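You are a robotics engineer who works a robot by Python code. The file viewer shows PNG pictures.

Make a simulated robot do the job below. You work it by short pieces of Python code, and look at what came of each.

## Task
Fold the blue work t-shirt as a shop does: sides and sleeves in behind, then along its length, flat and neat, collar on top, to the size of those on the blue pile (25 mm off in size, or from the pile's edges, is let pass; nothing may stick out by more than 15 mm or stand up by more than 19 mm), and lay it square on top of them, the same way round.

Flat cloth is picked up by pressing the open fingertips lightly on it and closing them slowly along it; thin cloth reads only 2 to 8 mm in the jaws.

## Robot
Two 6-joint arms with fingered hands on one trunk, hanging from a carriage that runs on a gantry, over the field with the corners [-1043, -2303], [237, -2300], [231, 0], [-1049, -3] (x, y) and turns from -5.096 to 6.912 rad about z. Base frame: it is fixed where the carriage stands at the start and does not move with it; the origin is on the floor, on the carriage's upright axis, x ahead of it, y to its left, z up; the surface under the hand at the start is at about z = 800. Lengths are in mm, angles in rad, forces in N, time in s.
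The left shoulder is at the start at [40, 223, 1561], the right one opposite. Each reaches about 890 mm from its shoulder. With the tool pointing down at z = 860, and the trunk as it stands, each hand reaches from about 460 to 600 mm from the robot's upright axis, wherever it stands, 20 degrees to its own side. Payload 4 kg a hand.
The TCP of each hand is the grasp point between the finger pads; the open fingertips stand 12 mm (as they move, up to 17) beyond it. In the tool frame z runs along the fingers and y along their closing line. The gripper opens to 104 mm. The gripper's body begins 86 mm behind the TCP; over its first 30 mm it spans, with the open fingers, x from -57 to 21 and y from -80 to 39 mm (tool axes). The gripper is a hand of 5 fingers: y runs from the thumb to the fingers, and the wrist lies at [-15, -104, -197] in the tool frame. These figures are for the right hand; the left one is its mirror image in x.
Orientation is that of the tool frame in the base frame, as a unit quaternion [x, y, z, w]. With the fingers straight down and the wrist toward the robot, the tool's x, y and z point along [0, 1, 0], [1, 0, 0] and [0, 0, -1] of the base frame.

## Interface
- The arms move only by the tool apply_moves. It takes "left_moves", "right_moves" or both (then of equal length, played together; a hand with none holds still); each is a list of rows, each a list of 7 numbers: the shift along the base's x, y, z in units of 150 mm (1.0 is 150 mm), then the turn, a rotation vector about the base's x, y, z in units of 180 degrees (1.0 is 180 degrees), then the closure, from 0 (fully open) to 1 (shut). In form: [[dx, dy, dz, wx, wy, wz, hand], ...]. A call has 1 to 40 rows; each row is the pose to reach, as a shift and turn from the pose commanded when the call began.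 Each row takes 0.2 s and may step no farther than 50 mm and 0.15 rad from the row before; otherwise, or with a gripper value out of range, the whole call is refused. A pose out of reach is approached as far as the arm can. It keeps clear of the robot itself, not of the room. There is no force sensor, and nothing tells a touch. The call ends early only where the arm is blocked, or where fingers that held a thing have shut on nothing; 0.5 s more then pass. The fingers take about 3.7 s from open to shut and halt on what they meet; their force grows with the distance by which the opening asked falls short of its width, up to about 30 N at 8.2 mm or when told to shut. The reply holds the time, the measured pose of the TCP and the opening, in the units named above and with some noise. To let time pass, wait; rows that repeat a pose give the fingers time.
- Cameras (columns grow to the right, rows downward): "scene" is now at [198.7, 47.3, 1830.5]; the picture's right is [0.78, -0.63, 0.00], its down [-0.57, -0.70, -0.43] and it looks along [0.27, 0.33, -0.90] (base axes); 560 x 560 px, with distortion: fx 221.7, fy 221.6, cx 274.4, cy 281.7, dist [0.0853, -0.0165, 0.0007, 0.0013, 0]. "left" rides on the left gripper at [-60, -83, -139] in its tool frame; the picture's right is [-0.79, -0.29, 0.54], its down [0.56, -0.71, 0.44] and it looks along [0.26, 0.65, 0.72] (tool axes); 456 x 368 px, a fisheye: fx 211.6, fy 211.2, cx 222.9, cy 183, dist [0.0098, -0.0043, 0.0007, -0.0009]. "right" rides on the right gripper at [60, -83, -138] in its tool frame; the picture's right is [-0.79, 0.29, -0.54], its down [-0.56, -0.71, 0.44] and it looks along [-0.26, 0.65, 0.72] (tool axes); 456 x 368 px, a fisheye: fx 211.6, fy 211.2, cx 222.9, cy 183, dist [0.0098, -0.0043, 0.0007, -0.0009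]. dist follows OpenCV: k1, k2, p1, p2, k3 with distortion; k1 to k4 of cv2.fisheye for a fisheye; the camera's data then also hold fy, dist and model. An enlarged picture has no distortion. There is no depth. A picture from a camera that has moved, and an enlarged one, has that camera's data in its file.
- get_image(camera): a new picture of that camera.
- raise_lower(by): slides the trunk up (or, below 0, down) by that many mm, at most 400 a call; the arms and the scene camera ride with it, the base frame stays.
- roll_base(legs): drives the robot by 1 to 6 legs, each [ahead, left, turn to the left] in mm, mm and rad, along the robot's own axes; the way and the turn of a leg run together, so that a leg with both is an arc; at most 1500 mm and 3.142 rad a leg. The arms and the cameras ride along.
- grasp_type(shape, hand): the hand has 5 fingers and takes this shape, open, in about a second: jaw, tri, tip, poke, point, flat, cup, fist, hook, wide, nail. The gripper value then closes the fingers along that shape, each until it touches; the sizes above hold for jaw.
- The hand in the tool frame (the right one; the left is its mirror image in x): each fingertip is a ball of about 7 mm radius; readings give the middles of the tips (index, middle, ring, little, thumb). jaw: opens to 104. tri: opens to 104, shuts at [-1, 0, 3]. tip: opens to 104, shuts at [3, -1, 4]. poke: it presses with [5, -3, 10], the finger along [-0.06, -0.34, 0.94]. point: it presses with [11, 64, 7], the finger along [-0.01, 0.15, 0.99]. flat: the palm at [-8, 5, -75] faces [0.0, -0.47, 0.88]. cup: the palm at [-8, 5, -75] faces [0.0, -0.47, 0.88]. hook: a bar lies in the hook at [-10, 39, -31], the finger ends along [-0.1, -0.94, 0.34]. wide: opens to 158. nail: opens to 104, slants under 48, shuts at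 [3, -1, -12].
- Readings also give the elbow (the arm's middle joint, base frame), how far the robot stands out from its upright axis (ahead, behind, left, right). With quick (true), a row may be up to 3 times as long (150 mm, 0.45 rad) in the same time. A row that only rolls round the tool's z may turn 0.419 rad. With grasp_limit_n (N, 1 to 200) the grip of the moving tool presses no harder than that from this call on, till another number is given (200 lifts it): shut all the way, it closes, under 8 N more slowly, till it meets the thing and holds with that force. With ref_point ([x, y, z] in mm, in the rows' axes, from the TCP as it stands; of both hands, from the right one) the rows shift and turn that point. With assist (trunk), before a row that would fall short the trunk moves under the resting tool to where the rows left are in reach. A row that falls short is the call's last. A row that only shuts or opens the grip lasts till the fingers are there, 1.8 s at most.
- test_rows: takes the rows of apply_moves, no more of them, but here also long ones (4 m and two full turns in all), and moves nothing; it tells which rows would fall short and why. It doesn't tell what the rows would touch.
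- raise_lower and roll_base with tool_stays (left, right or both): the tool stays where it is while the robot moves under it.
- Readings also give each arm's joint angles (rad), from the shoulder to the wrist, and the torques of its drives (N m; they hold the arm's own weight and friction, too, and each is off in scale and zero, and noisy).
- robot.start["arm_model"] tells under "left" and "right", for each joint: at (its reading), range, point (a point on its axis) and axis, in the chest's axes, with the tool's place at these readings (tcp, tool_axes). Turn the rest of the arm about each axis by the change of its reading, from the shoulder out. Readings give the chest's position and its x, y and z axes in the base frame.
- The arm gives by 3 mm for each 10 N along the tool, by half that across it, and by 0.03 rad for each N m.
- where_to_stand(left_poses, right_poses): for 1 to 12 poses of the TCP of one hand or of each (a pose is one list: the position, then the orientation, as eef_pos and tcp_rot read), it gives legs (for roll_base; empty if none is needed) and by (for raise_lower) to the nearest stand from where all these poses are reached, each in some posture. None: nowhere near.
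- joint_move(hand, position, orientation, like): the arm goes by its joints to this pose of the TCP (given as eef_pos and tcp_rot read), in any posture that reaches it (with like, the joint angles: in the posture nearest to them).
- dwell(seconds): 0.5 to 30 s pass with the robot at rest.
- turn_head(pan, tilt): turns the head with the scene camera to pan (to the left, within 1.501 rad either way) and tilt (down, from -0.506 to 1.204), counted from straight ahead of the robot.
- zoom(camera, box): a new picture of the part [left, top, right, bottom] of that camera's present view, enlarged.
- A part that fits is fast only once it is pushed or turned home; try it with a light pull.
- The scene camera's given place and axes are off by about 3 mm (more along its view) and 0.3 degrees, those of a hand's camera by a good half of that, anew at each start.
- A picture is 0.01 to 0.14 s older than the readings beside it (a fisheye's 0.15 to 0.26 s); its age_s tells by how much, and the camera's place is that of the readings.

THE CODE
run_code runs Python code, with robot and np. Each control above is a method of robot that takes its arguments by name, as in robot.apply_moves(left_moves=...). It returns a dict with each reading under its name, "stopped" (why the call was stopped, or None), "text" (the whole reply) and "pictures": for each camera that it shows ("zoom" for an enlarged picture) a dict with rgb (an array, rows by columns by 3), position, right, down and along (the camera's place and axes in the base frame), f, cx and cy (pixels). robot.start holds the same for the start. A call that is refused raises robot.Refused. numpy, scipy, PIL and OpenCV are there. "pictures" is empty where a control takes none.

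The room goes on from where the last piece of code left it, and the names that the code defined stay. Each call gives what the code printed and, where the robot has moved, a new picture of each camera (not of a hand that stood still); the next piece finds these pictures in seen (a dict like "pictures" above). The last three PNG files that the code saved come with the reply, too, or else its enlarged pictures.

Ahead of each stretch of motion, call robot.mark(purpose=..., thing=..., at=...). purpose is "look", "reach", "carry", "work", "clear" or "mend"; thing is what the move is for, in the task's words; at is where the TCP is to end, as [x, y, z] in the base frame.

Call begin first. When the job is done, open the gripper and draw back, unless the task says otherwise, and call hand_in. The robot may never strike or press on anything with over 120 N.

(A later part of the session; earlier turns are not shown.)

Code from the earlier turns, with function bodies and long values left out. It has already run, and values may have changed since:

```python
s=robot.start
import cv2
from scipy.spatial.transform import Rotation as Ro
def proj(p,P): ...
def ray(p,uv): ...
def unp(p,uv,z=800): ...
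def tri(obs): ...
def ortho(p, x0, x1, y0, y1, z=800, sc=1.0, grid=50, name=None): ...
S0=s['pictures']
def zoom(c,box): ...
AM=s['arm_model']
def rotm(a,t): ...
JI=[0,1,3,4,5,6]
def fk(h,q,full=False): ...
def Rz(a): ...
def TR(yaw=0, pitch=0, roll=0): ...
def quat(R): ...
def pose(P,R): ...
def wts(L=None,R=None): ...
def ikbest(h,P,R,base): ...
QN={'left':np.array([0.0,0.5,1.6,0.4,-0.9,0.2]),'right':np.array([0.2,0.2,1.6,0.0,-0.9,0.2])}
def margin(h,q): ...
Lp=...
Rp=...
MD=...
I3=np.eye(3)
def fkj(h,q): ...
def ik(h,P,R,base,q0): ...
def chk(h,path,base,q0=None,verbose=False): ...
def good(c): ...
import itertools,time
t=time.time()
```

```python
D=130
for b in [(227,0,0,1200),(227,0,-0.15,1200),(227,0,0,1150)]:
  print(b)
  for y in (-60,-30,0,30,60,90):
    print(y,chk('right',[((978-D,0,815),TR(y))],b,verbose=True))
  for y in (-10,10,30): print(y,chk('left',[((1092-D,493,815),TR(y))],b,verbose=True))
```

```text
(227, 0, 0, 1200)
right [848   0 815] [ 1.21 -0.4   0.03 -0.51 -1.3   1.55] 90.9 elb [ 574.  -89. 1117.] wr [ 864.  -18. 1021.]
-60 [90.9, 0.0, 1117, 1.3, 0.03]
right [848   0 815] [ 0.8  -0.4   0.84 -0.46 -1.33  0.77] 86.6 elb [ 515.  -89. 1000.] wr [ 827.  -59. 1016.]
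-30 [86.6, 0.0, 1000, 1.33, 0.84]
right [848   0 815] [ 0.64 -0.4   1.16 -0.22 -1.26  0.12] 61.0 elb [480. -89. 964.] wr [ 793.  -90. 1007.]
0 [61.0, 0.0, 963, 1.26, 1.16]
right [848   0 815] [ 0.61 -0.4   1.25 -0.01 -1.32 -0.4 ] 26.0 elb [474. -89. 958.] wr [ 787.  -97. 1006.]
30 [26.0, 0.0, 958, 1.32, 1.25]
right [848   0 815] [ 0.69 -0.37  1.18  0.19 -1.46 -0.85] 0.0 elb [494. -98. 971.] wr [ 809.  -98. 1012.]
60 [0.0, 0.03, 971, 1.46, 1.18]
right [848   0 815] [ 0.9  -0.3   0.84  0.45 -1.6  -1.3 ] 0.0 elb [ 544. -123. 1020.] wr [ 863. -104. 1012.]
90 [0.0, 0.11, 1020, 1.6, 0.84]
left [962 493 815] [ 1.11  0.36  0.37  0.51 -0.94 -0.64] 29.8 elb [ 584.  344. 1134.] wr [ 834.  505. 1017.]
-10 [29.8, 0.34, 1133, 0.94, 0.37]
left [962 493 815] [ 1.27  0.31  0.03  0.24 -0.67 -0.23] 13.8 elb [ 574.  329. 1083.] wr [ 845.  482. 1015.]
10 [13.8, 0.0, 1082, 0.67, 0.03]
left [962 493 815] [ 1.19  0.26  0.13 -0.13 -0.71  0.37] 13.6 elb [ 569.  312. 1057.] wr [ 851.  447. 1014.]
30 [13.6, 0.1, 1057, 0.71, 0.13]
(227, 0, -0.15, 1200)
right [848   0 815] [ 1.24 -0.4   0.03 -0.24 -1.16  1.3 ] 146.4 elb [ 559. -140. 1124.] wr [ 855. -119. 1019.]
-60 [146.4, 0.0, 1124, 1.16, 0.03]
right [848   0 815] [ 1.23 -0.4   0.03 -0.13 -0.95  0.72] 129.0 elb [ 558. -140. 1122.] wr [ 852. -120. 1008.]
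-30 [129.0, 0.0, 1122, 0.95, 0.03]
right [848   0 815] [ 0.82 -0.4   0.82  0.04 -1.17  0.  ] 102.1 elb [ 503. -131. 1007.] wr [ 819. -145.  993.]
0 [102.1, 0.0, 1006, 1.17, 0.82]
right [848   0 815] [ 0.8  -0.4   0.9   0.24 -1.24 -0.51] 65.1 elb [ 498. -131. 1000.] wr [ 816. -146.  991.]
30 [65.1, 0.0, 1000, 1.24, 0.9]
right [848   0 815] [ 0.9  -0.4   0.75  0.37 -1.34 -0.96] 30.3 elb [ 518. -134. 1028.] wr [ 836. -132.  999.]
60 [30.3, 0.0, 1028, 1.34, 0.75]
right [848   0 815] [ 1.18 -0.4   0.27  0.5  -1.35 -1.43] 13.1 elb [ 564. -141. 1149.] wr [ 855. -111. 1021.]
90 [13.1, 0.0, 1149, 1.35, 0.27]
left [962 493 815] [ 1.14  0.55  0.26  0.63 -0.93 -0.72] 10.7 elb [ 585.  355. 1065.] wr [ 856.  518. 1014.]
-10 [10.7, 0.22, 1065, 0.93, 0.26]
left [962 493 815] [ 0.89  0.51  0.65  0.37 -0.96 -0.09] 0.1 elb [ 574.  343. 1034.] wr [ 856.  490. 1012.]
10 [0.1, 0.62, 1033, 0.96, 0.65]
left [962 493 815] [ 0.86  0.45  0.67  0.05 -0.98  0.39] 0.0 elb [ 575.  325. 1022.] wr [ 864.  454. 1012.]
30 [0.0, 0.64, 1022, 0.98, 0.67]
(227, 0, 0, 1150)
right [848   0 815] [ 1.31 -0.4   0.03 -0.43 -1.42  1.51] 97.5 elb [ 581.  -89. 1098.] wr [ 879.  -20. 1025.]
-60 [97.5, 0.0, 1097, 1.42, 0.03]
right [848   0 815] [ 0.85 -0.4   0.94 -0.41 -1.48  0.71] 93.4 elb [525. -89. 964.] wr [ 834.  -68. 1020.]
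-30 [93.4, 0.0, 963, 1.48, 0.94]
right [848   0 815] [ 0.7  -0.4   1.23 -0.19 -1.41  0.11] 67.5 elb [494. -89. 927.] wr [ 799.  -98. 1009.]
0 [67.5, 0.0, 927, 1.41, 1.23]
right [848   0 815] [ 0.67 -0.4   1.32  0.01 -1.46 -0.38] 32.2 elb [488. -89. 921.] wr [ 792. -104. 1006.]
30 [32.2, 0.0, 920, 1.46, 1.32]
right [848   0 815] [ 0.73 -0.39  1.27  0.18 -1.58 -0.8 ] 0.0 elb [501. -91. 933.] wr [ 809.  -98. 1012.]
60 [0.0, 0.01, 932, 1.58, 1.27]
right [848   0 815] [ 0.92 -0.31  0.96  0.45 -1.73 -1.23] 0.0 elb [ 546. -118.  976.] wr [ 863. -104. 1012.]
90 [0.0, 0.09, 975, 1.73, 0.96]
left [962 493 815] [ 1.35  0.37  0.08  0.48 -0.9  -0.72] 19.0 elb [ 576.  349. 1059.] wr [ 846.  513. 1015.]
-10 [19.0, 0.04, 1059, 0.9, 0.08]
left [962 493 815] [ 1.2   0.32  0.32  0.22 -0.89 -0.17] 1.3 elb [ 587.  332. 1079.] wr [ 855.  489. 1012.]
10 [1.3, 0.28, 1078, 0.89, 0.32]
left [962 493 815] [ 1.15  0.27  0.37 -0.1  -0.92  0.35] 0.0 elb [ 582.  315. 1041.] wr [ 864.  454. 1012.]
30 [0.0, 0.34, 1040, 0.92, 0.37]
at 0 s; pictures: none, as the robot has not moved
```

```python
D=150
def Ry(d): return rotm([0,1,0],np.radians(d))
def Rx(d): return rotm([1,0,0],np.radians(d))
fx=613-D
Lp=[((415,493,815),TR(-10)),((415-D,493,840),TR(-10)),((fx-100,493,930),TR(-5)),((fx,493,990),TR(0)),((fx+100,493,910),TR(0)),((fx+185,493,830),TR(0))]
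Rp=[((528,0,815),TR(60)),((528-D,0,835),TR(60)),((fx-40,0,865),TR(60)),((fx,0,885),TR(60)),((fx+40,0,860),Ry(10)@TR(60)),((fx+75,0,825),Ry(20)@TR(60))]
for bx in (-50,0,50,100):
  for th in (0,0.1,0.2,0.3):
    for cz in (1250,1330,1400):
        b=(bx,0,th,cz);l=chk('left',Lp,b);r=chk('right',Rp,b)
        if l[0]+r[0]<25: print(b,l,r)
print('b')
fx2=893-D
Lb=[((1092-D,493,815),TR(15)),((fx2+100,493,920),TR(15)),((fx2,493,990),TR(15,10)),((fx2-100,493,920),TR(15,20)),((fx2-185,493,830),TR(15,25))]
for yw in (70,90,110):
  Rb=[((985-D,0,815),TR(yw)),((fx2+45,0,860),TR(yw)),((fx2,0,890),Ry(-10)@TR(yw)),((fx2-45,0,860),Ry(-20)@TR(yw)),((fx2-85,0,825),Ry(-25)@TR(yw))]
  for th in (0,0.08,0.15):
    for cz in (1150,1200,1250):
        b=(227,0,th,cz);print(yw,b,chk('left',Lb,b),chk('right',Rb,b))
```

```text
(50, 0, 0.3, 1330) [4.2, 0.0, 1017, 0.57, 0.03] [15.9, 0.0, 992, 1.35, 1.58]
(100, 0, 0.2, 1400) [0.2, 0.36, 1094, 0.36, 0.71] [24.4, 0.0, 1069, 1.18, 1.43]
(100, 0, 0.3, 1400) [1.5, 0.35, 1084, 0.59, 0.38] [14.2, 0.0, 1062, 1.15, 1.53]
b
70 (227, 0, 0, 1150) [75.1, 0.15, 943, 0.99, 0.71] [69.4, 0.0, 836, 1.67, 1.27]
70 (227, 0, 0, 1200) [59.2, 0.0, 974, 0.9, 0.51] [62.1, 0.0, 882, 1.56, 1.18]
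70 (227, 0, 0, 1250) [39.5, 0.0, 1008, 0.74, 0.5] [53.1, 0.0, 931, 1.43, 1.06]
70 (227, 0, 0.08, 1150) [55.8, 0.18, 937, 0.9, 0.43] [56.0, 0.0, 834, 1.71, 1.38]
70 (227, 0, 0.08, 1200) [215.0, 0.0, 1022, 0.66, 0.03] [49.0, 0.0, 882, 1.59, 1.3]
70 (227, 0, 0.08, 1250) [204.6, 0.0, 1038, 0.6, 0.03] [40.3, 0.0, 931, 1.43, 1.18]
70 (227, 0, 0.15, 1150) [228.4, 0.0, 1022, 0.78, 0.03] [44.7, 0.0, 833, 1.73, 1.48]
70 (227, 0, 0.15, 1200) [209.7, 0.0, 1029, 0.65, 0.03] [38.0, 0.0, 881, 1.56, 1.4]
70 (227, 0, 0.15, 1250) [199.3, 0.0, 1044, 0.55, 0.03] [29.6, 0.0, 932, 1.4, 1.29]
90 (227, 0, 0, 1150) [75.1, 0.15, 943, 0.99, 0.71] [63.2, 0.0, 846, 1.77, 1.06]
90 (227, 0, 0, 1200) [59.2, 0.0, 974, 0.9, 0.51] [56.4, 0.0, 887, 1.65, 0.95]
90 (227, 0, 0, 1250) [39.5, 0.0, 1008, 0.74, 0.5] [48.2, 0.0, 934, 1.51, 0.78]
90 (227, 0, 0.08, 1150) [55.8, 0.18, 937, 0.9, 0.43] [48.8, 0.0, 843, 1.82, 1.2]
90 (227, 0, 0.08, 1200) [215.0, 0.0, 1022, 0.66, 0.03] [42.0, 0.0, 885, 1.71, 1.1]
90 (227, 0, 0.08, 1250) [204.6, 0.0, 1038, 0.6, 0.03] [34.2, 0.0, 933, 1.58, 0.96]
90 (227, 0, 0.15, 1150) [228.4, 0.0, 1022, 0.78, 0.03] [35.9, 0.0, 839, 1.85, 1.31]
90 (227, 0, 0.15, 1200) [209.7, 0.0, 1029, 0.65, 0.03] [30.0, 0.0, 884, 1.74, 1.22]
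90 (227, 0, 0.15, 1250) [199.3, 0.0, 1044, 0.55, 0.03] [22.3, 0.0, 932, 1.62, 1.09]
110 (227, 0, 0, 1150) [75.1, 0.15, 943, 0.99, 0.71] [69.0, 0.0, 847, 1.82, 0.73]
110 (227, 0, 0, 1200) [59.2, 0.0, 974, 0.9, 0.51] [57.5, 0.0, 896, 1.65, 0.5]
110 (227, 0, 0, 1250) [39.5, 0.0, 1008, 0.74, 0.5] [50.1, 0.0, 941, 1.56, 0.46]
110 (227, 0, 0.08, 1150) [55.8, 0.18, 937, 0.9, 0.43] [59.3, 0.0, 843, 1.91, 0.94]
110 (227, 0, 0.08, 1200) [215.0, 0.0, 1022, 0.66, 0.03] [41.9, 0.0, 893, 1.78, 0.8]
110 (227, 0, 0.08, 1250) [204.6, 0.0, 1038, 0.6, 0.03] [34.7, 0.0, 938, 1.6, 0.54]
110 (227, 0, 0.15, 1150) [228.4, 0.0, 1022, 0.78, 0.03] [60.0, 0.0, 841, 1.96, 1.08]
110 (227, 0, 0.15, 1200) [209.7, 0.0, 1029, 0.65, 0.03] [37.9, 0.0, 890, 1.84, 0.96]
110 (227, 0, 0.15, 1250) [199.3, 0.0, 1044, 0.55, 0.03] [21.7, 0.0, 936, 1.7, 0.79]
at 0 s; pictures: none, as the robot has not moved
```

```python
b=(227,0,0.05,1200)
chk('left',Lb,b,verbose=True)
yw=80
Rb=[((985-D,0,815),TR(yw)),((fx2+45,0,860),TR(yw)),((fx2,0,890),TR(yw)),((fx2-45,0,860),TR(yw)),((fx2-85,0,825),TR(yw))]
chk('right',Rb,b,verbose=True)
print()
Lb=[(p,TR(15)) for p,_ in Lb]
chk('left',Lb,b,verbose=True)
b=(60,0,0.3,1360)
chk('left',Lp,b,verbose=True);chk('right',Rp,b,verbose=True)
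```

```text
left [942 493 815] [ 1.19  0.25  0.18  0.14 -0.73 -0.07] 4.1 elb [ 562.  327. 1076.] wr [ 834.  478. 1013.]
left [843 493 920] [ 1.45  0.35  0.03  0.19 -1.13 -0.21] 74.0 elb [ 574.  359. 1193.] wr [ 831.  536. 1130.]
left [743 493 990] [ 1.59  0.5   0.03  0.34 -1.43 -0.41] 156.8 elb [ 548.  405. 1236.] wr [ 783.  618. 1200.]
left [643 493 920] [ 1.27  0.82  0.03  1.14 -1.51 -1.03] 217.2 elb [ 476.  488. 1160.] wr [ 625.  742. 1031.]
left [558 493 830] [ 0.46  0.89  0.03  2.44 -1.62 -1.81] 212.4 elb [ 364.  498. 1019.] wr [402. 713. 784.]
right [835   0 815] [ 0.73 -0.28  1.16  0.38 -1.64 -1.1 ] 0.0 elb [ 515. -113.  973.] wr [ 832. -105. 1012.]
right [788   0 860] [ 0.62 -0.36  1.49  0.31 -1.86 -1.04] 0.2 elb [483. -91. 955.] wr [ 784. -106. 1057.]
right [743   0 890] [ 0.55 -0.4   1.71  0.31 -2.01 -1.  ] 8.6 elb [461. -77. 945.] wr [ 746. -115. 1082.]
right [698   0 860] [ 0.39 -0.4   1.84  0.35 -2.01 -1.04] 21.9 elb [421. -79. 919.] wr [ 709. -131. 1044.]
right [658   0 825] [ 0.26 -0.4   1.92  0.37 -2.   -1.09] 30.1 elb [381. -81. 901.] wr [ 676. -142. 1007.]

left [942 493 815] [ 1.19  0.25  0.18  0.14 -0.73 -0.07] 4.1 elb [ 562.  327. 1076.] wr [ 834.  478. 1013.]
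left [843 493 920] [ 1.45  0.35  0.03  0.19 -1.13 -0.21] 74.0 elb [ 574.  359. 1193.] wr [ 831.  536. 1130.]
left [743 493 990] [ 1.59  0.45  0.03  0.22 -1.49 -0.31] 133.4 elb [ 556.  391. 1236.] wr [ 799.  594. 1208.]
left [643 493 920] [ 1.41  0.61  0.03  0.47 -1.57 -0.52] 182.7 elb [ 528.  437. 1186.] wr [ 729.  672. 1105.]
left [558 493 830] [ 1.08  0.78  0.03  0.94 -1.53 -0.86] 203.3 elb [ 473.  478. 1111.] wr [599. 731. 957.]
left [415 493 815] [ 0.06  0.39  1.56  0.72 -1.05 -0.56] 0.0 elb [  39.  365. 1045.] wr [ 315.  526. 1012.]
left [265 493 840] [-0.51  0.83  1.96  0.89 -0.7  -0.28] 0.0 elb [-127.  441. 1142.] wr [ 165.  526. 1037.]
left [363 493 930] [-0.17  0.71  2.03  0.77 -1.11 -0.1 ] 0.1 elb [ -49.  435. 1098.] wr [ 260.  517. 1127.]
left [463 493 990] [ 0.24  0.42  1.89  0.57 -1.45 -0.13] 0.1 elb [  89.  389. 1062.] wr [ 359.  508. 1187.]
left [563 493 910] [ 0.48  0.19  1.33  0.39 -1.21 -0.36] 0.1 elb [ 189.  340. 1075.] wr [ 458.  508. 1107.]
left [648 493 830] [ 1.02  0.09  0.13  0.46 -0.59 -0.67] 12.6 elb [ 293.  338. 1163.] wr [ 533.  502. 1033.]
right [528   0 815] [-0.01 -0.18  1.73  0.27 -1.26 -0.81] 0.0 elb [ 173. -133. 1021.] wr [ 489.  -98. 1012.]
right [378   0 835] [-0.41 -0.4   2.12  0.21 -1.32 -1.  ] 12.4 elb [  31. -102. 1057.] wr [ 347. -113. 1026.]
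right [423   0 865] [-0.27 -0.4   2.12  0.14 -1.42 -0.94] 4.6 elb [  70.  -90. 1047.] wr [ 387. -103. 1060.]
right [463   0 885] [-0.15 -0.36  2.09  0.13 -1.49 -0.87] 0.0 elb [ 110.  -90. 1038.] wr [ 424.  -98. 1082.]
right [503   0 860] [ 0.03 -0.19  1.85  0.28 -1.56 -0.68] 0.0 elb [ 184. -125. 1024.] wr [ 499.  -98. 1061.]
right [538   0 825] [ 0.21 -0.09  1.53  0.43 -1.55 -0.6 ] 0.0 elb [ 253. -143. 1031.] wr [ 569.  -98. 1024.]
at 0 s; pictures: none, as the robot has not moved
```

```python
CMD={};LAST={}
def upd(r,sync=()):
    global LAST
    LAST=r
    for h in sync:
        CMD[h]=dict(P=np.array(r[h+'_eef_pos'],float),R=Ro.from_quat(r[h+'_tcp_rot']).as_matrix(),g=CMD.get(h,{}).get('g',0.0))
def show(r):
    for k in ('stopped','clock','left_eef_pos','left_opening','left_joint angles','left_joint torques','left_elbow','right_eef_pos','right_opening','right_joint angles','right_joint torques','right_elbow','robot x, y, heading','chest position'):
        print(k,r.get(k))
def base_now(r=None):
    r=r or LAST;c=r['chest position'];a=r['chest axes'][0];return (c[0],c[1],float(np.arctan2(a[1],a[0])),c[2])
def q_now(h): return np.array(LAST[h+'_joint angles'])[JI]
def leg_to(x,y,th):
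    b=base_now();dth=th-b[2];d=Rz(-b[2]-dth/2)[:2,:2]@np.array([x-b[0],y-b[1]])
    if abs(dth)>1e-3:d=d/(np.sin(dth/2)/(dth/2))
    return [float(d[0]),float(d[1]),float(dth)]
upd(s,('left','right'))
robot.mark(purpose='reach',thing='blue work t-shirt, near hem corner and near sleeve',at=[528,0,880])
r=robot.roll_base(legs=[leg_to(60,-5,0.3)]);upd(r,('left','right'));show(r)
b=base_now();print(b)
q,e,pts=ik('right',(528,0,1085),TR(60),b,QN['right']);print(q,e)
r=robot.joint_move(hand='right',position=[528,0,1085],orientation=quat(TR(60)),like=[float(v) for v in np.insert(q,2,0)]);upd(r,('right',));show(r)
r=robot.turn_head(pan=0.2,tilt=0.95);upd(r)
```

```text
stopped None
clock 1.6
left_eef_pos [331.9, 546.3, 1112.1]
left_opening 103.5
left_joint angles [-0.304, 0.803, 0.0, 1.969, 0.545, -0.939, 0.353]
left_joint torques [8.38, 9.09, 0.14, 8.8, -1.47, 0.64, -0.04]
left_elbow [-80.0, 444.0, 1324.0]
right_eef_pos [643.1, 212.8, 993.0]
right_opening 103.7
right_joint angles [0.639, -0.314, 0.0, 0.628, 2.63, 0.686, -2.735]
right_joint torques [13.64, -7.98, -0.13, 6.47, 0.99, -1.08, 0.17]
right_elbow [342.0, -41.0, 1316.0]
robot x, y, heading [58.1, 0.5, 0.296]
chest position [59.6, -5.1, 1561.0]
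(59.6, -5.1, 0.2956904045550168, 1561.0)
[ 0.02718474 -0.24639874  1.91060484  0.20323097 -1.47184335 -0.77575351] 0.018207898433973874
Traceback (most recent call last):
  File "code14", line 23, in <module>
    r=robot.joint_move(hand='right',position=[528,0,1085],orientation=quat(TR(60)),like=[float(v) for v in np.insert(q,2,0)]);upd(r,('right',));show(r)
Refused: it found no way there; nothing moved
at 2 s; pictures: scene, right, left
```

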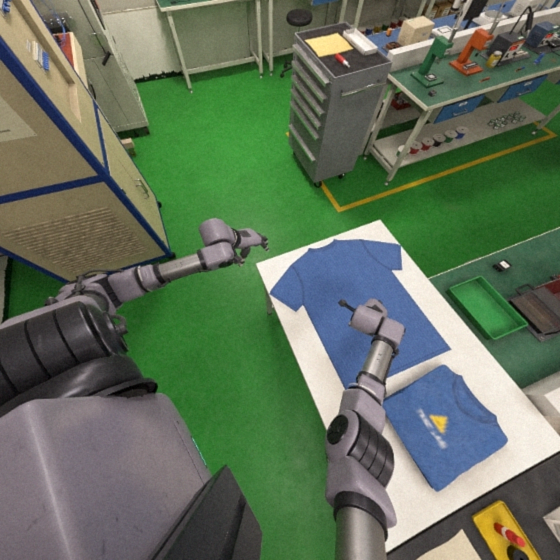

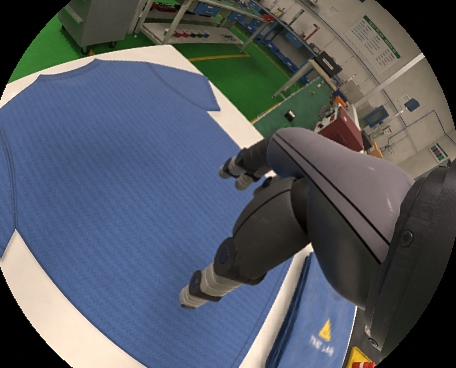

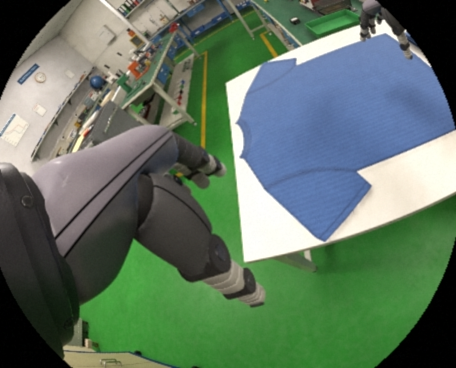

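```python
S1=dict(seen)
ZP=zoom('scene',[375,355,520,500])
ortho(ZP,550,1000,-420,-20,z=833,sc=1.8,name='a.png')
qa=q_now('right');qb=q.copy()
Rb_=Rz(b[2]);o=np.array([b[0],b[1],b[3]])
for t in np.linspace(0,1,11):
    P,R,pts,ax=fkj('right',qa+(qb-qa)*t);print(round(t,1),(Rb_@P+o).round(),(Rb_@R)[:,2].round(2))
def row(h,P,R,g):
    c=CMD[h];return [float(v) for v in np.r_[(np.array(P)-c['P'])/150,Ro.from_matrix(R@c['R'].T).as_rotvec()/np.pi,g]]
print(robot.test_rows(right_moves=[row('right',(528,0,1085),TR(60),0)])['text'])
```

```text
0.0 [644. 213. 993.] [ 0. -0. -1.]
0.1 [ 699.  207. 1026.] [ 0.3   0.08 -0.95]
0.2 [ 733.  206. 1071.] [ 0.53  0.18 -0.83]
0.3 [ 742.  210. 1115.] [ 0.67  0.31 -0.68]
0.4 [ 730.  215. 1147.] [ 0.7   0.44 -0.57]
0.5 [ 703.  216. 1162.] [ 0.65  0.55 -0.53]
0.6 [ 669.  207. 1157.] [ 0.55  0.6  -0.59]
0.7 [ 634.  181. 1137.] [ 0.43  0.56 -0.71]
0.8 [ 600.  137. 1113.] [ 0.3   0.43 -0.85]
0.9 [ 566.   74. 1093.] [ 0.16  0.23 -0.96]
1.0 [ 528.   -0. 1085.] [ 0. -0. -1.]
right hand would fall short: row 1 (row 1: the arm would meet the robot's body; short by 259.0 mm and 0.75 rad; another posture of the arm reaches the last pose; with assist the robot looks for a place from which the rows are in reach)
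right fingertips at the last pose, as now bent (base frame): [[547.0, 56.0, 1082.0], [566.0, 46.0, 1081.0], [584.0, 36.0, 1085.0], [603.0, 20.0, 1103.0], [499.0, -51.0, 1083.0]]
at 2 s; pictures: scene, a.png
```

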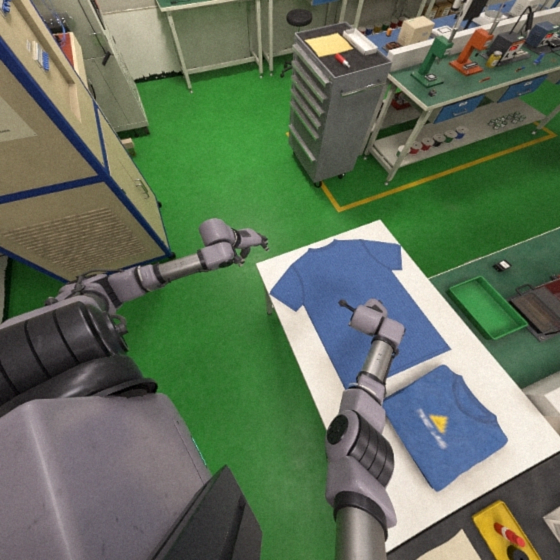

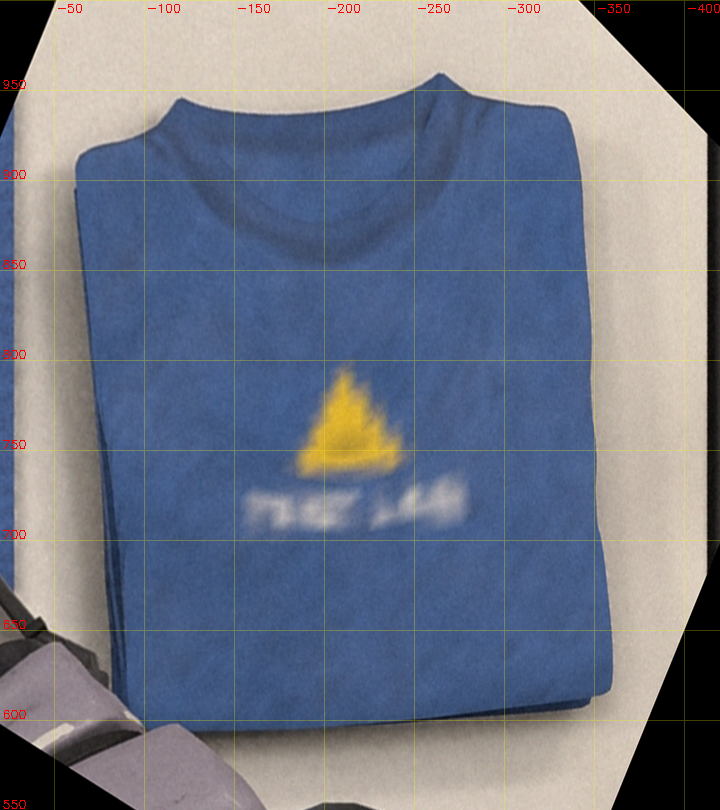

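```python
def fkw(h,q,b=None):
    b=b or base_now();P,R,pts,ax=fkj(h,np.array(q,float));return Rz(b[2])@P+np.array([b[0],b[1],b[3]]),Rz(b[2])@R
ql=q_now('left')
import re
for q1 in (-0.4,-0.2,0,0.2,0.4,0.6,0.8):
  for el in (1.5,2.0):
    qa=np.array([q1,0.3,el,0.3,-1.3,-0.7]);qs=[ql+(qa-ql)*t for t in np.linspace(0.1,1,10)]
    for q2 in np.arange(0.26,-0.4,-0.03):
        x=qa.copy();x[1]=q2;qs.append(x)
    tx=robot.test_rows(left_moves=[row('left',*fkw('left',x),0) for x in qs])['text'].split('\n')[0]
    m=re.search(r'rows? (\d+)',tx)
    print(q1,el,qs[int(m.group(1))-1].round(2) if m and 'short' in tx else None,tx[:130])
```

```text
-0.4 1.5 [-0.4  -0.22  1.5   0.3  -1.3  -0.7 ] left hand would fall short: row 27, 28, 29, 30, 31, 32, 33 (row 27: the arm would meet the robot's body; short by 19.0 mm and 0.03
-0.4 2.0 [-0.4  -0.22  2.    0.3  -1.3  -0.7 ] left hand would fall short: row 27, 28, 29, 30, 31, 32, 33 (row 27: the arm would meet the robot's body; short by 13.0 mm and 0.03
-0.2 1.5 [-0.2  -0.22  1.5   0.3  -1.3  -0.7 ] left hand would fall short: row 27, 28, 29, 30, 31, 32, 33 (row 27: the arm would meet the robot's body; short by 13.0 mm and 0.01
-0.2 2.0 [-0.2  -0.22  2.    0.3  -1.3  -0.7 ] left hand would fall short: row 27, 28, 29, 30, 31, 32, 33 (row 27: the arm would meet the robot's body; short by 9.0 mm and 0.017
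0 1.5 [ 0.   -0.22  1.5   0.3  -1.3  -0.7 ] left hand would fall short: row 27, 28, 29, 30, 31, 32, 33 (row 27: the arm would meet the robot's body; short by 12.0 mm and 0.01
0 2.0 [ 0.   -0.22  2.    0.3  -1.3  -0.7 ] left hand would fall short: row 27, 28, 29, 30, 31, 32, 33 (row 27: the arm would meet the robot's body; short by 8.0 mm and 0.017
0.2 1.5 [ 0.2  -0.22  1.5   0.3  -1.3  -0.7 ] left hand would fall short: row 27, 28, 29, 30, 31, 32, 33 (row 27: the arm would meet the robot's body; short by 15.0 mm and 0.01
0.2 2.0 [ 0.2  -0.22  2.    0.3  -1.3  -0.7 ] left hand would fall short: row 27, 28, 29, 30, 31, 32, 33 (row 27: the arm would meet the robot's body; short by 11.0 mm and 0.01
0.4 1.5 [ 0.4  -0.25  1.5   0.3  -1.3  -0.7 ] left hand would fall short: row 28, 29, 30, 31, 32, 33 (row 28: the arm would meet the robot's body; short by 14.0 mm and 0.017 ra
0.4 2.0 [ 0.4  -0.25  2.    0.3  -1.3  -0.7 ] left hand would fall short: row 28, 29, 30, 31, 32, 33 (row 28: the arm would meet the robot's body; short by 10.0 mm and 0.017 ra
0.6 1.5 [ 0.6  -0.31  1.5   0.3  -1.3  -0.7 ] left hand would fall short: row 30, 31, 32, 33 (row 30: the arm would meet the robot's body; short by 6.0 mm and 0.017 rad; anothe
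0.6 2.0 [ 0.6  -0.31  2.    0.3  -1.3  -0.7 ] left hand would fall short: row 30, 31, 32, 33 (row 30: the arm would meet the robot's body; short by 3.0 mm and 0.0 rad; another 
0.8 1.5 [ 0.8 -0.4  1.5  0.3 -1.3 -0.7] left hand would fall short: row 33 (row 33: the arm would meet the robot's body; short by 21.0 mm and 0.035 rad; another posture o
0.8 2.0 [ 0.8 -0.4  2.   0.3 -1.3 -0.7] left hand would fall short: row 33 (row 33: the arm would meet the robot's body; short by 15.0 mm and 0.035 rad; another posture o
at 2 s; pictures: scene
```

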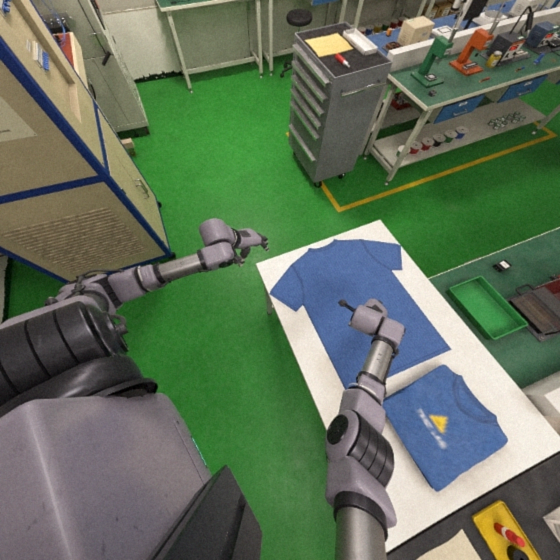

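```python
def lo2(q1): return np.interp(q1,[0.3,0.4,0.6,0.8,0.9],[-0.19,-0.22,-0.285,-0.37,-0.40])
def margin(h,q):
    m=MD[h];lo=m['lo'].copy();lo[1]=lo2(q[0]);lo[2]=0.3
    return np.minimum(q-lo,m['hi']-q).min()
for h in MD: MD[h]['lo'][2]=0.25
D=150;fx=613-D
Lp=[((415,493,815),TR(-10)),((415-D,478,840),TR(-10)),((fx-100,478,930),TR(-5)),((fx,478,990),TR(0)),((fx+100,478,910),TR(0)),((fx+165,478,830),TR(0))]
for lean in (15,25):
  Rp=[((528,-5,815),TR(60)),((490,-10,835),Rx(lean/2)@TR(60)),((528-D,-20,835),Rx(lean)@TR(60)),((fx-40,-20,865),Rx(lean)@TR(60)),((fx,-20,885),Rx(lean)@TR(60)),((fx+75,-20,825),Rx(lean/2)@TR(60))]
  for bx in (60,90):
   for th in (0.296,0.36,0.42):
    for cz in (1300,1360):
        b=(bx,-5,th,cz);l=chk('left',Lp,b);r=chk('right',Rp,b)
        print(lean,b,l,r)
b=(60,-5,0.296,1360)
chk('left',Lp,b,verbose=True);chk('right',Rp,b,verbose=True)
```

```text
15 (60, -5, 0.296, 1300) [0.1, 0.33, 996, 0.53, 0.93] [0.1, -0.04, 956, 1.36, 1.9]
15 (60, -5, 0.296, 1360) [0.1, 0.3, 1046, 0.71, 0.6] [0.1, 0.0, 1015, 1.18, 1.73]
15 (60, -5, 0.36, 1300) [0.3, 0.34, 986, 0.81, 0.8] [0.1, 0.03, 954, 1.28, 1.95]
15 (60, -5, 0.36, 1360) [3.7, -0.01, 1040, 0.65, 0.29] [0.1, 0.07, 1014, 1.11, 1.78]
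15 (60, -5, 0.42, 1300) [0.2, 0.31, 982, 0.91, 0.64] [0.1, 0.1, 955, 1.19, 2.0]
15 (60, -5, 0.42, 1360) [11.5, -0.05, 1039, 0.61, 0.25] [0.3, 0.13, 1015, 1.03, 1.83]
15 (90, -5, 0.296, 1300) [135.9, 0.0, 1007, 0.08, 1.61] [0.3, -0.11, 956, 1.36, 1.98]
15 (90, -5, 0.296, 1360) [0.2, 0.39, 1051, 0.57, 0.88] [0.3, -0.04, 1015, 1.17, 1.81]
15 (90, -5, 0.36, 1300) [0.1, 0.3, 990, 0.57, 1.02] [0.3, -0.05, 955, 1.28, 2.03]
15 (90, -5, 0.36, 1360) [0.1, 0.36, 1041, 0.74, 0.75] [0.2, 0.02, 1015, 1.1, 1.86]
15 (90, -5, 0.42, 1300) [0.1, 0.3, 981, 0.83, 0.91] [0.1, 0.01, 957, 1.19, 2.07]
15 (90, -5, 0.42, 1360) [0.2, 0.27, 1036, 0.79, 0.57] [0.3, 0.07, 1017, 1.02, 1.9]
25 (60, -5, 0.296, 1300) [0.1, 0.33, 996, 0.53, 0.93] [0.0, -0.03, 955, 1.16, 1.9]
25 (60, -5, 0.296, 1360) [0.1, 0.3, 1046, 0.71, 0.6] [0.0, 0.0, 1015, 1.04, 1.73]
25 (60, -5, 0.36, 1300) [0.3, 0.34, 986, 0.81, 0.8] [0.1, 0.04, 956, 1.05, 1.95]
25 (60, -5, 0.36, 1360) [3.7, -0.01, 1040, 0.65, 0.29] [0.0, 0.07, 1015, 0.94, 1.78]
25 (60, -5, 0.42, 1300) [0.2, 0.31, 982, 0.91, 0.64] [0.1, 0.12, 955, 0.94, 2.0]
25 (60, -5, 0.42, 1360) [11.5, -0.05, 1039, 0.61, 0.25] [0.3, 0.13, 1015, 0.85, 1.83]
25 (90, -5, 0.296, 1300) [135.9, 0.0, 1007, 0.08, 1.61] [0.1, -0.09, 954, 1.16, 1.98]
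25 (90, -5, 0.296, 1360) [0.2, 0.39, 1051, 0.57, 0.88] [0.0, -0.04, 1014, 1.03, 1.81]
25 (90, -5, 0.36, 1300) [0.1, 0.3, 990, 0.57, 1.02] [0.1, -0.02, 956, 1.05, 2.03]
25 (90, -5, 0.36, 1360) [0.1, 0.36, 1041, 0.74, 0.75] [0.0, 0.02, 1016, 0.94, 1.86]
25 (90, -5, 0.42, 1300) [0.1, 0.3, 981, 0.83, 0.91] [0.1, 0.06, 958, 0.95, 2.07]
25 (90, -5, 0.42, 1360) [0.2, 0.27, 1036, 0.79, 0.57] [0.0, 0.08, 1017, 0.85, 1.9]
left [415 493 815] [ 0.06  0.41  1.55  0.73 -1.05 -0.56] 0.0 elb [  39.  365. 1047.] wr [ 315.  526. 1012.]
left [265 478 840] [-0.53  0.81  1.98  0.85 -0.71 -0.26] 0.0 elb [-129.  430. 1139.] wr [ 165.  511. 1037.]
left [363 478 930] [-0.19  0.69  2.06  0.74 -1.12 -0.08] 0.1 elb [ -49.  424. 1094.] wr [ 260.  502. 1127.]
left [463 478 990] [ 0.23  0.4   1.91  0.54 -1.47 -0.12] 0.1 elb [  90.  377. 1058.] wr [ 359.  493. 1187.]
left [563 478 910] [ 0.47  0.17  1.36  0.37 -1.21 -0.34] 0.0 elb [ 187.  329. 1071.] wr [ 459.  493. 1107.]
left [628 478 830] [ 0.78  0.1   0.6   0.39 -0.79 -0.53] 0.1 elb [ 274.  328. 1137.] wr [ 523.  493. 1027.]
right [528  -5 815] [-0.   -0.19  1.73  0.27 -1.27 -0.82] 0.0 elb [ 172. -137. 1022.] wr [ 489. -103. 1012.]
right [490 -10 835] [-0.15 -0.08  1.91  0.58 -1.22 -0.8 ] 0.0 elb [ 133. -187. 1016.] wr [ 451. -148. 1006.]
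right [378 -20 835] [-0.5  -0.    2.1   0.92 -1.04 -0.93] 0.0 elb [  30. -247. 1044.] wr [ 339. -192.  972.]
right [423 -20 865] [-0.39  0.05  2.12  0.9  -1.1  -0.8 ] 0.0 elb [  69. -252. 1031.] wr [ 384. -192. 1002.]
right [463 -20 885] [-0.28  0.09  2.1   0.91 -1.14 -0.71] 0.0 elb [ 109. -256. 1022.] wr [ 424. -192. 1022.]
right [538 -20 825] [-0.03  0.01  1.76  0.66 -1.19 -0.79] 0.0 elb [ 182. -203. 1015.] wr [ 499. -158.  996.]
at 2 s; pictures: none, as the robot has not moved
```

```python
robot.mark(purpose='reach',thing='blue work t-shirt, near hem corner',at=[528,-5,880])
r=robot.roll_base(legs=[[0,0,0.105]]);upd(r,('left','right'))
b=base_now();print(b)
q,e,pts=ik('right',(528,-5,1160),TR(60),b,QN['right']);print(q,e)
qa=q_now('right')
for t in np.linspace(0,1,6): print(fkw('right',qa+(q-qa)*t)[0].round())
r=robot.joint_move(hand='right',position=[528,-5,1160],orientation=quat(TR(60)),like=[float(v) for v in np.insert(q,2,0)]);upd(r,('right',));show(r)
```

```text
(59.7, -5.3, 0.4011757956684779, 1561.0)
[ 0.02873412 -0.1241041   2.17499621  0.26353025 -1.67772047 -0.57599711] 0.0019091821810212118
[618. 273. 993.]
[ 728.  270. 1099.]
[ 721.  269. 1200.]
[ 652.  243. 1217.]
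[ 590.  150. 1176.]
[ 528.   -5. 1160.]
stopped None
clock 6.9
left_eef_pos [272.4, 571.8, 1112.1]
left_opening 103.7
left_joint angles [-0.304, 0.803, 0.0, 1.97, 0.546, -0.939, 0.354]
left_joint torques [7.76, 9.41, 0.09, 8.66, -1.52, 0.73, 0.01]
left_elbow [-126.0, 427.0, 1324.0]
right_eef_pos [527.6, -4.9, 1159.9]
right_opening 103.7
right_joint angles [0.026, -0.126, 0.0, 2.176, 0.26, -1.677, -0.581]
right_joint torques [7.23, -2.2, -0.32, 5.46, -0.2, 0.52, 0.13]
right_elbow [203.0, -140.0, 1220.0]
robot x, y, heading [61.7, -6.5, 0.406]
chest position [59.6, -5.2, 1560.9]
at 7 s; pictures: scene, right, left
```

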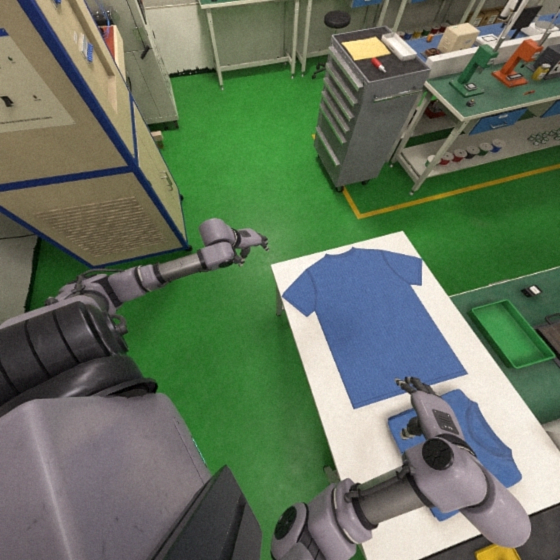

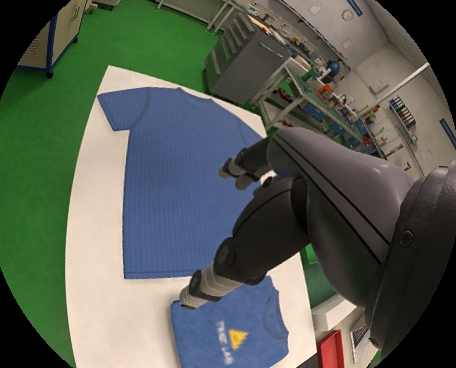

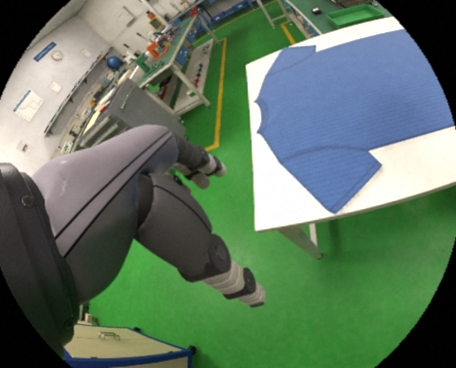

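```python
from scipy.interpolate import PchipInterpolator
def plan(L=None,R=None,v=30,w=0.11,dg=0.055,ease=True,hold=0):
    # L,R: lists of (P,Rot,g) of equal length; None entries keep the value before
    W={}
    for h,wp in (('left',L),('right',R)):
        if wp is None: continue
        c=CMD[h];P=[c['P']];Rv=[np.zeros(3)];G=[c['g']]
        for p,r_,g in wp:
            P.append(P[-1] if p is None else np.array(p,float))
            Rv.append(Rv[-1] if r_ is None else Ro.from_matrix(r_@c['R'].T).as_rotvec())
            G.append(G[-1] if g is None else g)
        W[h]=np.c_[np.array(P),np.array(Rv),np.array(G)]
    def cost(A):
        d=np.diff(A,axis=0);return np.max([np.linalg.norm(d[:,:3],axis=1)/v,np.linalg.norm(d[:,3:6],axis=1)/w,abs(d[:,6])/dg],axis=0)
    T=np.r_[0,np.cumsum(np.maximum(np.max([cost(A) for A in W.values()],axis=0),1e-3))]
    F={h:PchipInterpolator(T,A) for h,A in W.items()}
    tt=np.linspace(0,T[-1],400);S=np.r_[0,np.cumsum(np.max([cost(F[h](tt)) for h in F],axis=0)+1e-9)]
    n=max(1,int(np.ceil(S[-1]-1e-3)))
    if ease and n>=3:
        st=np.r_[0.5,np.ones(n-1),0.5]
    else: st=np.ones(n)
    ts=np.interp(np.cumsum(st)/st.sum()*S[-1],S,tt);ts[-1]=T[-1];ts=np.r_[ts,[T[-1]]*hold]
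    out={}
    for h in F:
        A=F[h](ts);out[h]=[(a[:3],Ro.from_rotvec(a[3:6]).as_matrix()@CMD[h]['R'],float(np.clip(a[6],0,1))) for a in A]
    return out
def rows_of(pl,i=0,j=40): return {h+'_moves':[row(h,*x) for x in pl[h][i:j]] for h in pl}
def test(pl):
    n=len(next(iter(pl.values())));k=int(np.ceil(n/40))
    sub={h:pl[h][::-1][::k][::-1] for h in pl}
    tx=robot.test_rows(**rows_of(sub))['text']
    return [l for l in tx.split('\n') if 'fingertips at' not in l]
def run(pl,force=False,**kw):
    t=test(pl)
    if any('short' in l and 'would fall' in l for l in t) and not force:
        print('NOT RUN',t);raise RuntimeError('short')
    n=len(next(iter(pl.values())))
    for i in range(0,n,40):
        r=robot.apply_moves(**rows_of(pl,i,i+40),**kw);upd(r)
        for h in pl:
            x=pl[h][min(i+40,n)-1];CMD[h]=dict(P=np.array(x[0]),R=x[1],g=x[2])
        if r['stopped']:
            print('STOPPED',r['stopped']);print(r['text']);upd(r,tuple(pl));raise RuntimeError('stopped')
    return r
def st(r=None):
    r=r or LAST
    for h in('left','right'):
        print(h,'pos',r[h+'_eef_pos'],'err',(np.array(r[h+'_eef_pos'])-CMD[h]['P']).round(1),'open',r[h+'_opening'],'q',r[h+'_joint angles'],'tq',r[h+'_joint torques'])
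    print('base',np.round(base_now(r),3),'t',r['clock'])
def tips(h,r=None):
    r=r or LAST;return np.array(r[h+'_eef_pos'])+np.array(r[h+'_fingertips'])@Ro.from_quat(r[h+'_tcp_rot']).as_matrix().T
def G(op): return 1-op/104
robot.mark(purpose='reach',thing='blue work t-shirt, near sleeve tip and near hem corner',at=[412,494,845])
r=robot.raise_lower(by=-270);upd(r,('left','right'))
pl=plan(L=[((340,535,865),None,G(75)),((412,494,845),TR(-10),G(40))],R=[((528,-3,870),None,G(75)),((528,0,845),TR(60),G(40))],hold=1)
r=run(pl);st();print(r['left_fingertips'],r['right_fingertips']);print(tips('left').round(1),tips('right').round(1))
```

```text
left pos [411.9, 494.2, 844.9] err [-0.1  0.2 -0.1] open 39.8 q [0.187, 0.349, 0.0, 1.749, 0.67, -1.353, -0.489] tq [14.4, 5.6, 0.13, 11.03, -0.67, 0.75, 0.07]
right pos [528.1, 0.1, 844.3] err [ 0.1  0.1 -0.7] open 39.1 q [-0.019, -0.126, 0.0, 2.066, 0.264, -1.531, -0.616] tq [6.36, -1.77, -0.51, 6.02, -0.32, 0.62, 0.17]
base [ 5.9600e+01 -5.2000e+00  4.0100e-01  1.2916e+03] t 14.1
[[-7.6, 26.6, 4.1], [10.3, 27.2, 3.8], [28.1, 26.9, 0.0], [49.3, 28.3, -12.1], [0.7, -28.8, 2.9]] [[7.9, 27.5, 3.7], [-10.8, 26.8, 3.7], [-27.6, 27.2, -0.1], [-48.8, 28.3, -12.0], [0.5, -27.0, 2.5]]
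[[436.8 482.1 840.8]
 [440.5 499.6 841.1]
 [443.3 517.2 845. ]
 [448.3 537.8 857.1]
 [383.7 499.9 842. ]] [[ 5.351e+02  2.780e+01  8.406e+02]
 [ 5.509e+02  1.780e+01  8.405e+02]
 [ 5.656e+02  9.700e+00  8.442e+02]
 [ 5.846e+02 -1.000e-01  8.560e+02]
 [ 5.140e+02 -2.300e+01  8.418e+02]]
at 14 s; pictures: scene, right, left
```

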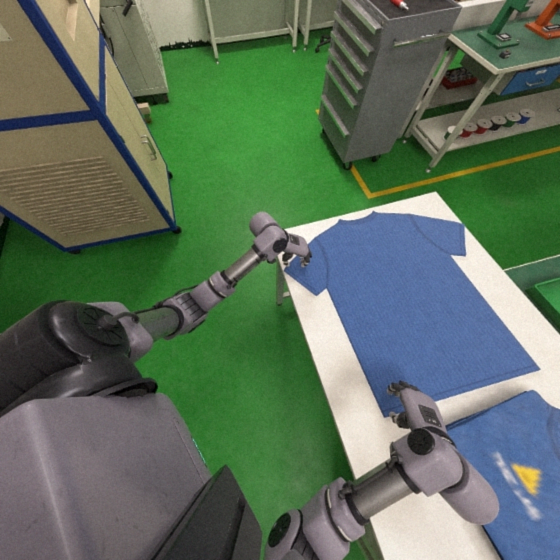

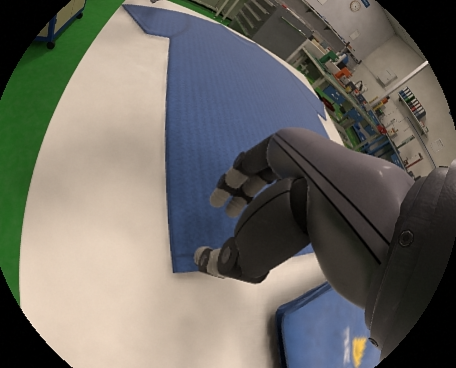

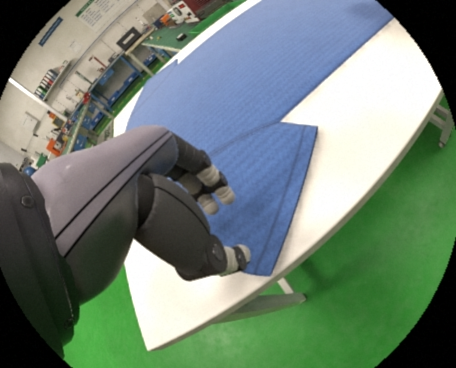

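```python
S2=dict(seen)
print('hem',tri([(S2['right'],(173,272)),(S0['right'],(165,344)),(S0['left'],(435,119))]))
print('sl2',tri([(S2['left'],(318,126)),(S0['left'],(333,231)),(S2['right'],(146,33))]))
print('tip',tri([(S2['left'],(271,275)),(S0['left'],(295,297)),(S1['left'],(325,241))]))
print('pit',tri([(S2['left'],(281,121)),(S2['right'],(170,37)),(S1['right'],(16,228))]))
for z in (800,803):
    print(z,unp(S2['right'],(173,272),z).round(1),unp(S2['left'],(271,275),z).round(1),unp(S2['left'],(318,126),z).round(1))
a=zoom('right',[140,170,280,310]);b_=zoom('left',[180,160,320,300])
```

```text
hem (array([502.270133  , -30.79616163, 804.73046372]), [array([ 1.9, -0.5]), array([0.4, 0.1]), array([0.4, 0.6])])
sl2 (array([451.62750459, 363.66186672, 805.83148502]), [array([0.6, 1.1]), array([0.6, 0.2]), array([ 1.2, -0.3])])
tip (array([371.24677672, 498.49663115, 797.40167136]), [array([-0.7, -0.8]), array([ 0.1, -0.1]), array([0. , 0.5])])
pit (array([499.21123838, 383.08443257, 804.45383284]), [array([-0.9,  0.1]), array([-0., -0.]), array([0.1, 0.8])])
800 [502.2 -30.9 800. ] [369.4 497.7 800. ] [457.6 360.1 800. ]
803 [501.1 -31.1 803. ] [368.6 496.9 803. ] [455.4 361.5 803. ]
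at 14 s; pictures: 066_zoom.png, 067_zoom.png
```

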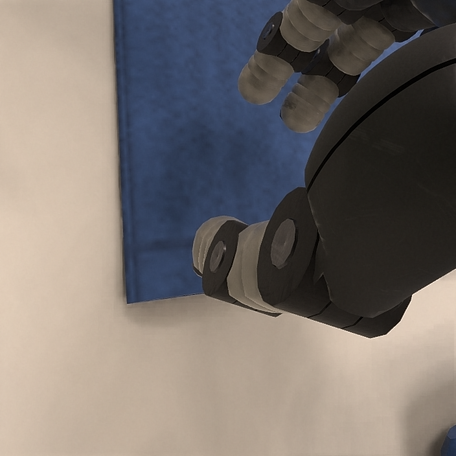

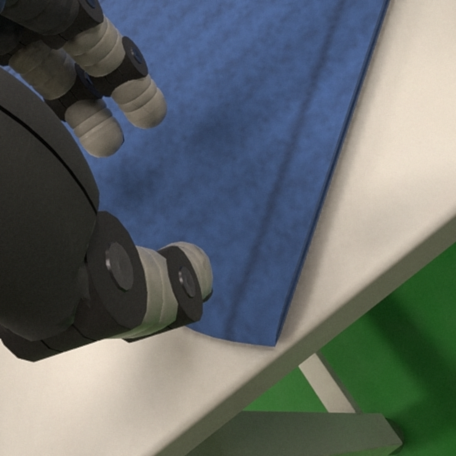

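```python
robot.mark(purpose='reach',thing='blue work t-shirt, near sleeve tip and near hem corner',at=[409,493,812])
RL=TR(-10,1);RR=TR(60,1)
r=run(plan(L=[((409,493,817),RL,None)],R=[((527,1,817),RR,None)],v=10));st();print(r['left_fingertips'],r['right_fingertips'])
r=run(plan(L=[((409,493,813.5),RL,None)],R=[((527,1,813.5),RR,None)],v=2));st();print(r['left_fingertips'],r['right_fingertips'])
```

```text
left pos [409.0, 492.8, 816.5] err [ 0.  -0.2 -0.5] open 40.2 q [0.157, 0.339, 0.0, 1.695, 0.681, -1.269, -0.538] tq [14.32, 4.79, 0.05, 11.59, -0.72, 0.58, 0.07]
right pos [527.2, 0.9, 816.6] err [ 0.2 -0.1 -0.4] open 39.3 q [-0.054, -0.113, 0.0, 2.007, 0.286, -1.424, -0.642] tq [5.28, -2.0, -0.47, 7.16, -0.29, 0.92, 0.21]
base [ 5.9700e+01 -5.2000e+00  4.0100e-01  1.2916e+03] t 15.3
[[-7.6, 26.6, 4.1], [10.4, 27.1, 2.9], [28.1, 26.9, 0.0], [49.3, 28.3, -12.1], [0.7, -28.8, 2.9]] [[7.9, 27.5, 3.7], [-10.8, 26.8, 3.7], [-27.6, 27.2, -0.1], [-48.8, 28.3, -12.0], [0.5, -27.0, 2.5]]
left pos [409.1, 492.9, 813.7] err [ 0.1 -0.1  0.2] open 40.2 q [0.157, 0.335, 0.0, 1.686, 0.679, -1.264, -0.543] tq [14.24, 4.46, 0.15, 9.94, -0.7, 0.44, -0.01]
right pos [527.4, 1.1, 813.7] err [0.4 0.1 0.2] open 39.6 q [-0.056, -0.113, 0.0, 2.0, 0.288, -1.414, -0.646] tq [5.37, -1.35, -0.54, 6.87, -0.36, 0.6, 0.14]
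base [ 5.9600e+01 -5.2000e+00  4.0100e-01  1.2917e+03] t 16.0
[[-7.6, 26.6, 4.1], [10.4, 27.1, 2.9], [28.1, 26.9, 0.0], [49.3, 28.3, -12.1], [0.7, -28.8, 2.9]] [[7.9, 27.5, 3.7], [-10.8, 26.8, 3.7], [-27.6, 27.2, -0.1], [-48.8, 28.3, -12.0], [0.1, -28.1, 4.0]]
at 16 s; pictures: scene, right, left
```

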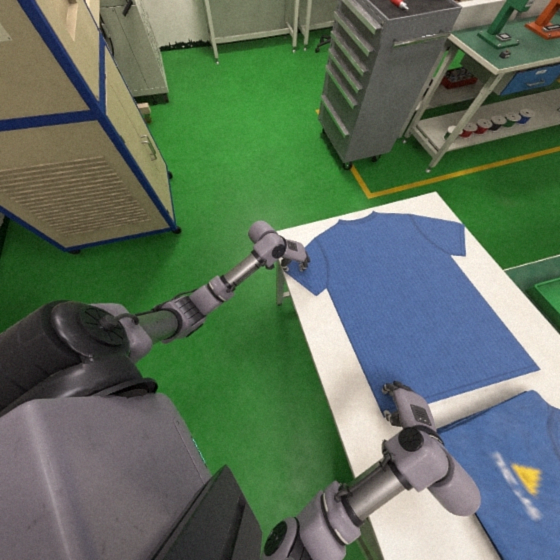

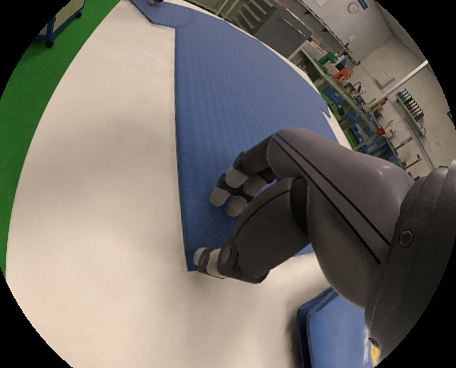

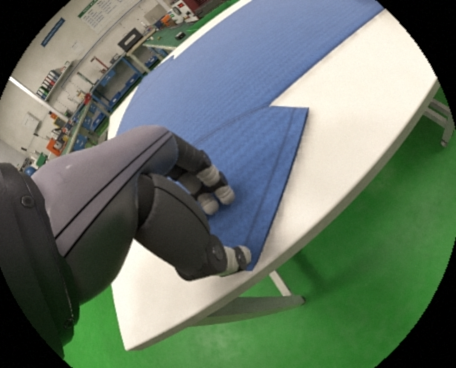

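```python
r=run(plan(L=[((409,493,811),RL,None)],R=[((527,1,811),RR,None)],v=2));st();print(r['left_fingertips'],r['right_fingertips'])
a=zoom('right',[160,170,280,290]);b_=zoom('left',[180,160,300,280])
```

```text
left pos [409.8, 493.3, 813.4] err [0.8 0.3 2.4] open 40.7 q [0.159, 0.333, 0.0, 1.682, 0.677, -1.264, -0.543] tq [11.57, 4.71, 0.05, 7.96, -1.05, 0.33, -0.15]
right pos [527.7, 1.8, 813.1] err [0.7 0.8 2.1] open 40.2 q [-0.056, -0.117, 0.0, 1.997, 0.283, -1.412, -0.648] tq [4.62, -2.01, 0.06, 4.22, -0.65, 0.45, 0.01]
base [ 5.9900e+01 -5.1000e+00  4.0100e-01  1.2918e+03] t 16.8
[[-7.6, 26.6, 4.1], [10.4, 27.1, 2.9], [28.1, 26.9, 0.0], [49.3, 28.3, -12.1], [0.7, -28.8, 2.9]] [[7.9, 27.5, 3.7], [-10.8, 26.8, 3.7], [-27.6, 27.2, -0.1], [-48.8, 28.3, -12.0], [0.1, -28.1, 4.0]]
at 17 s; pictures: scene, 075_zoom.png, 076_zoom.png
```

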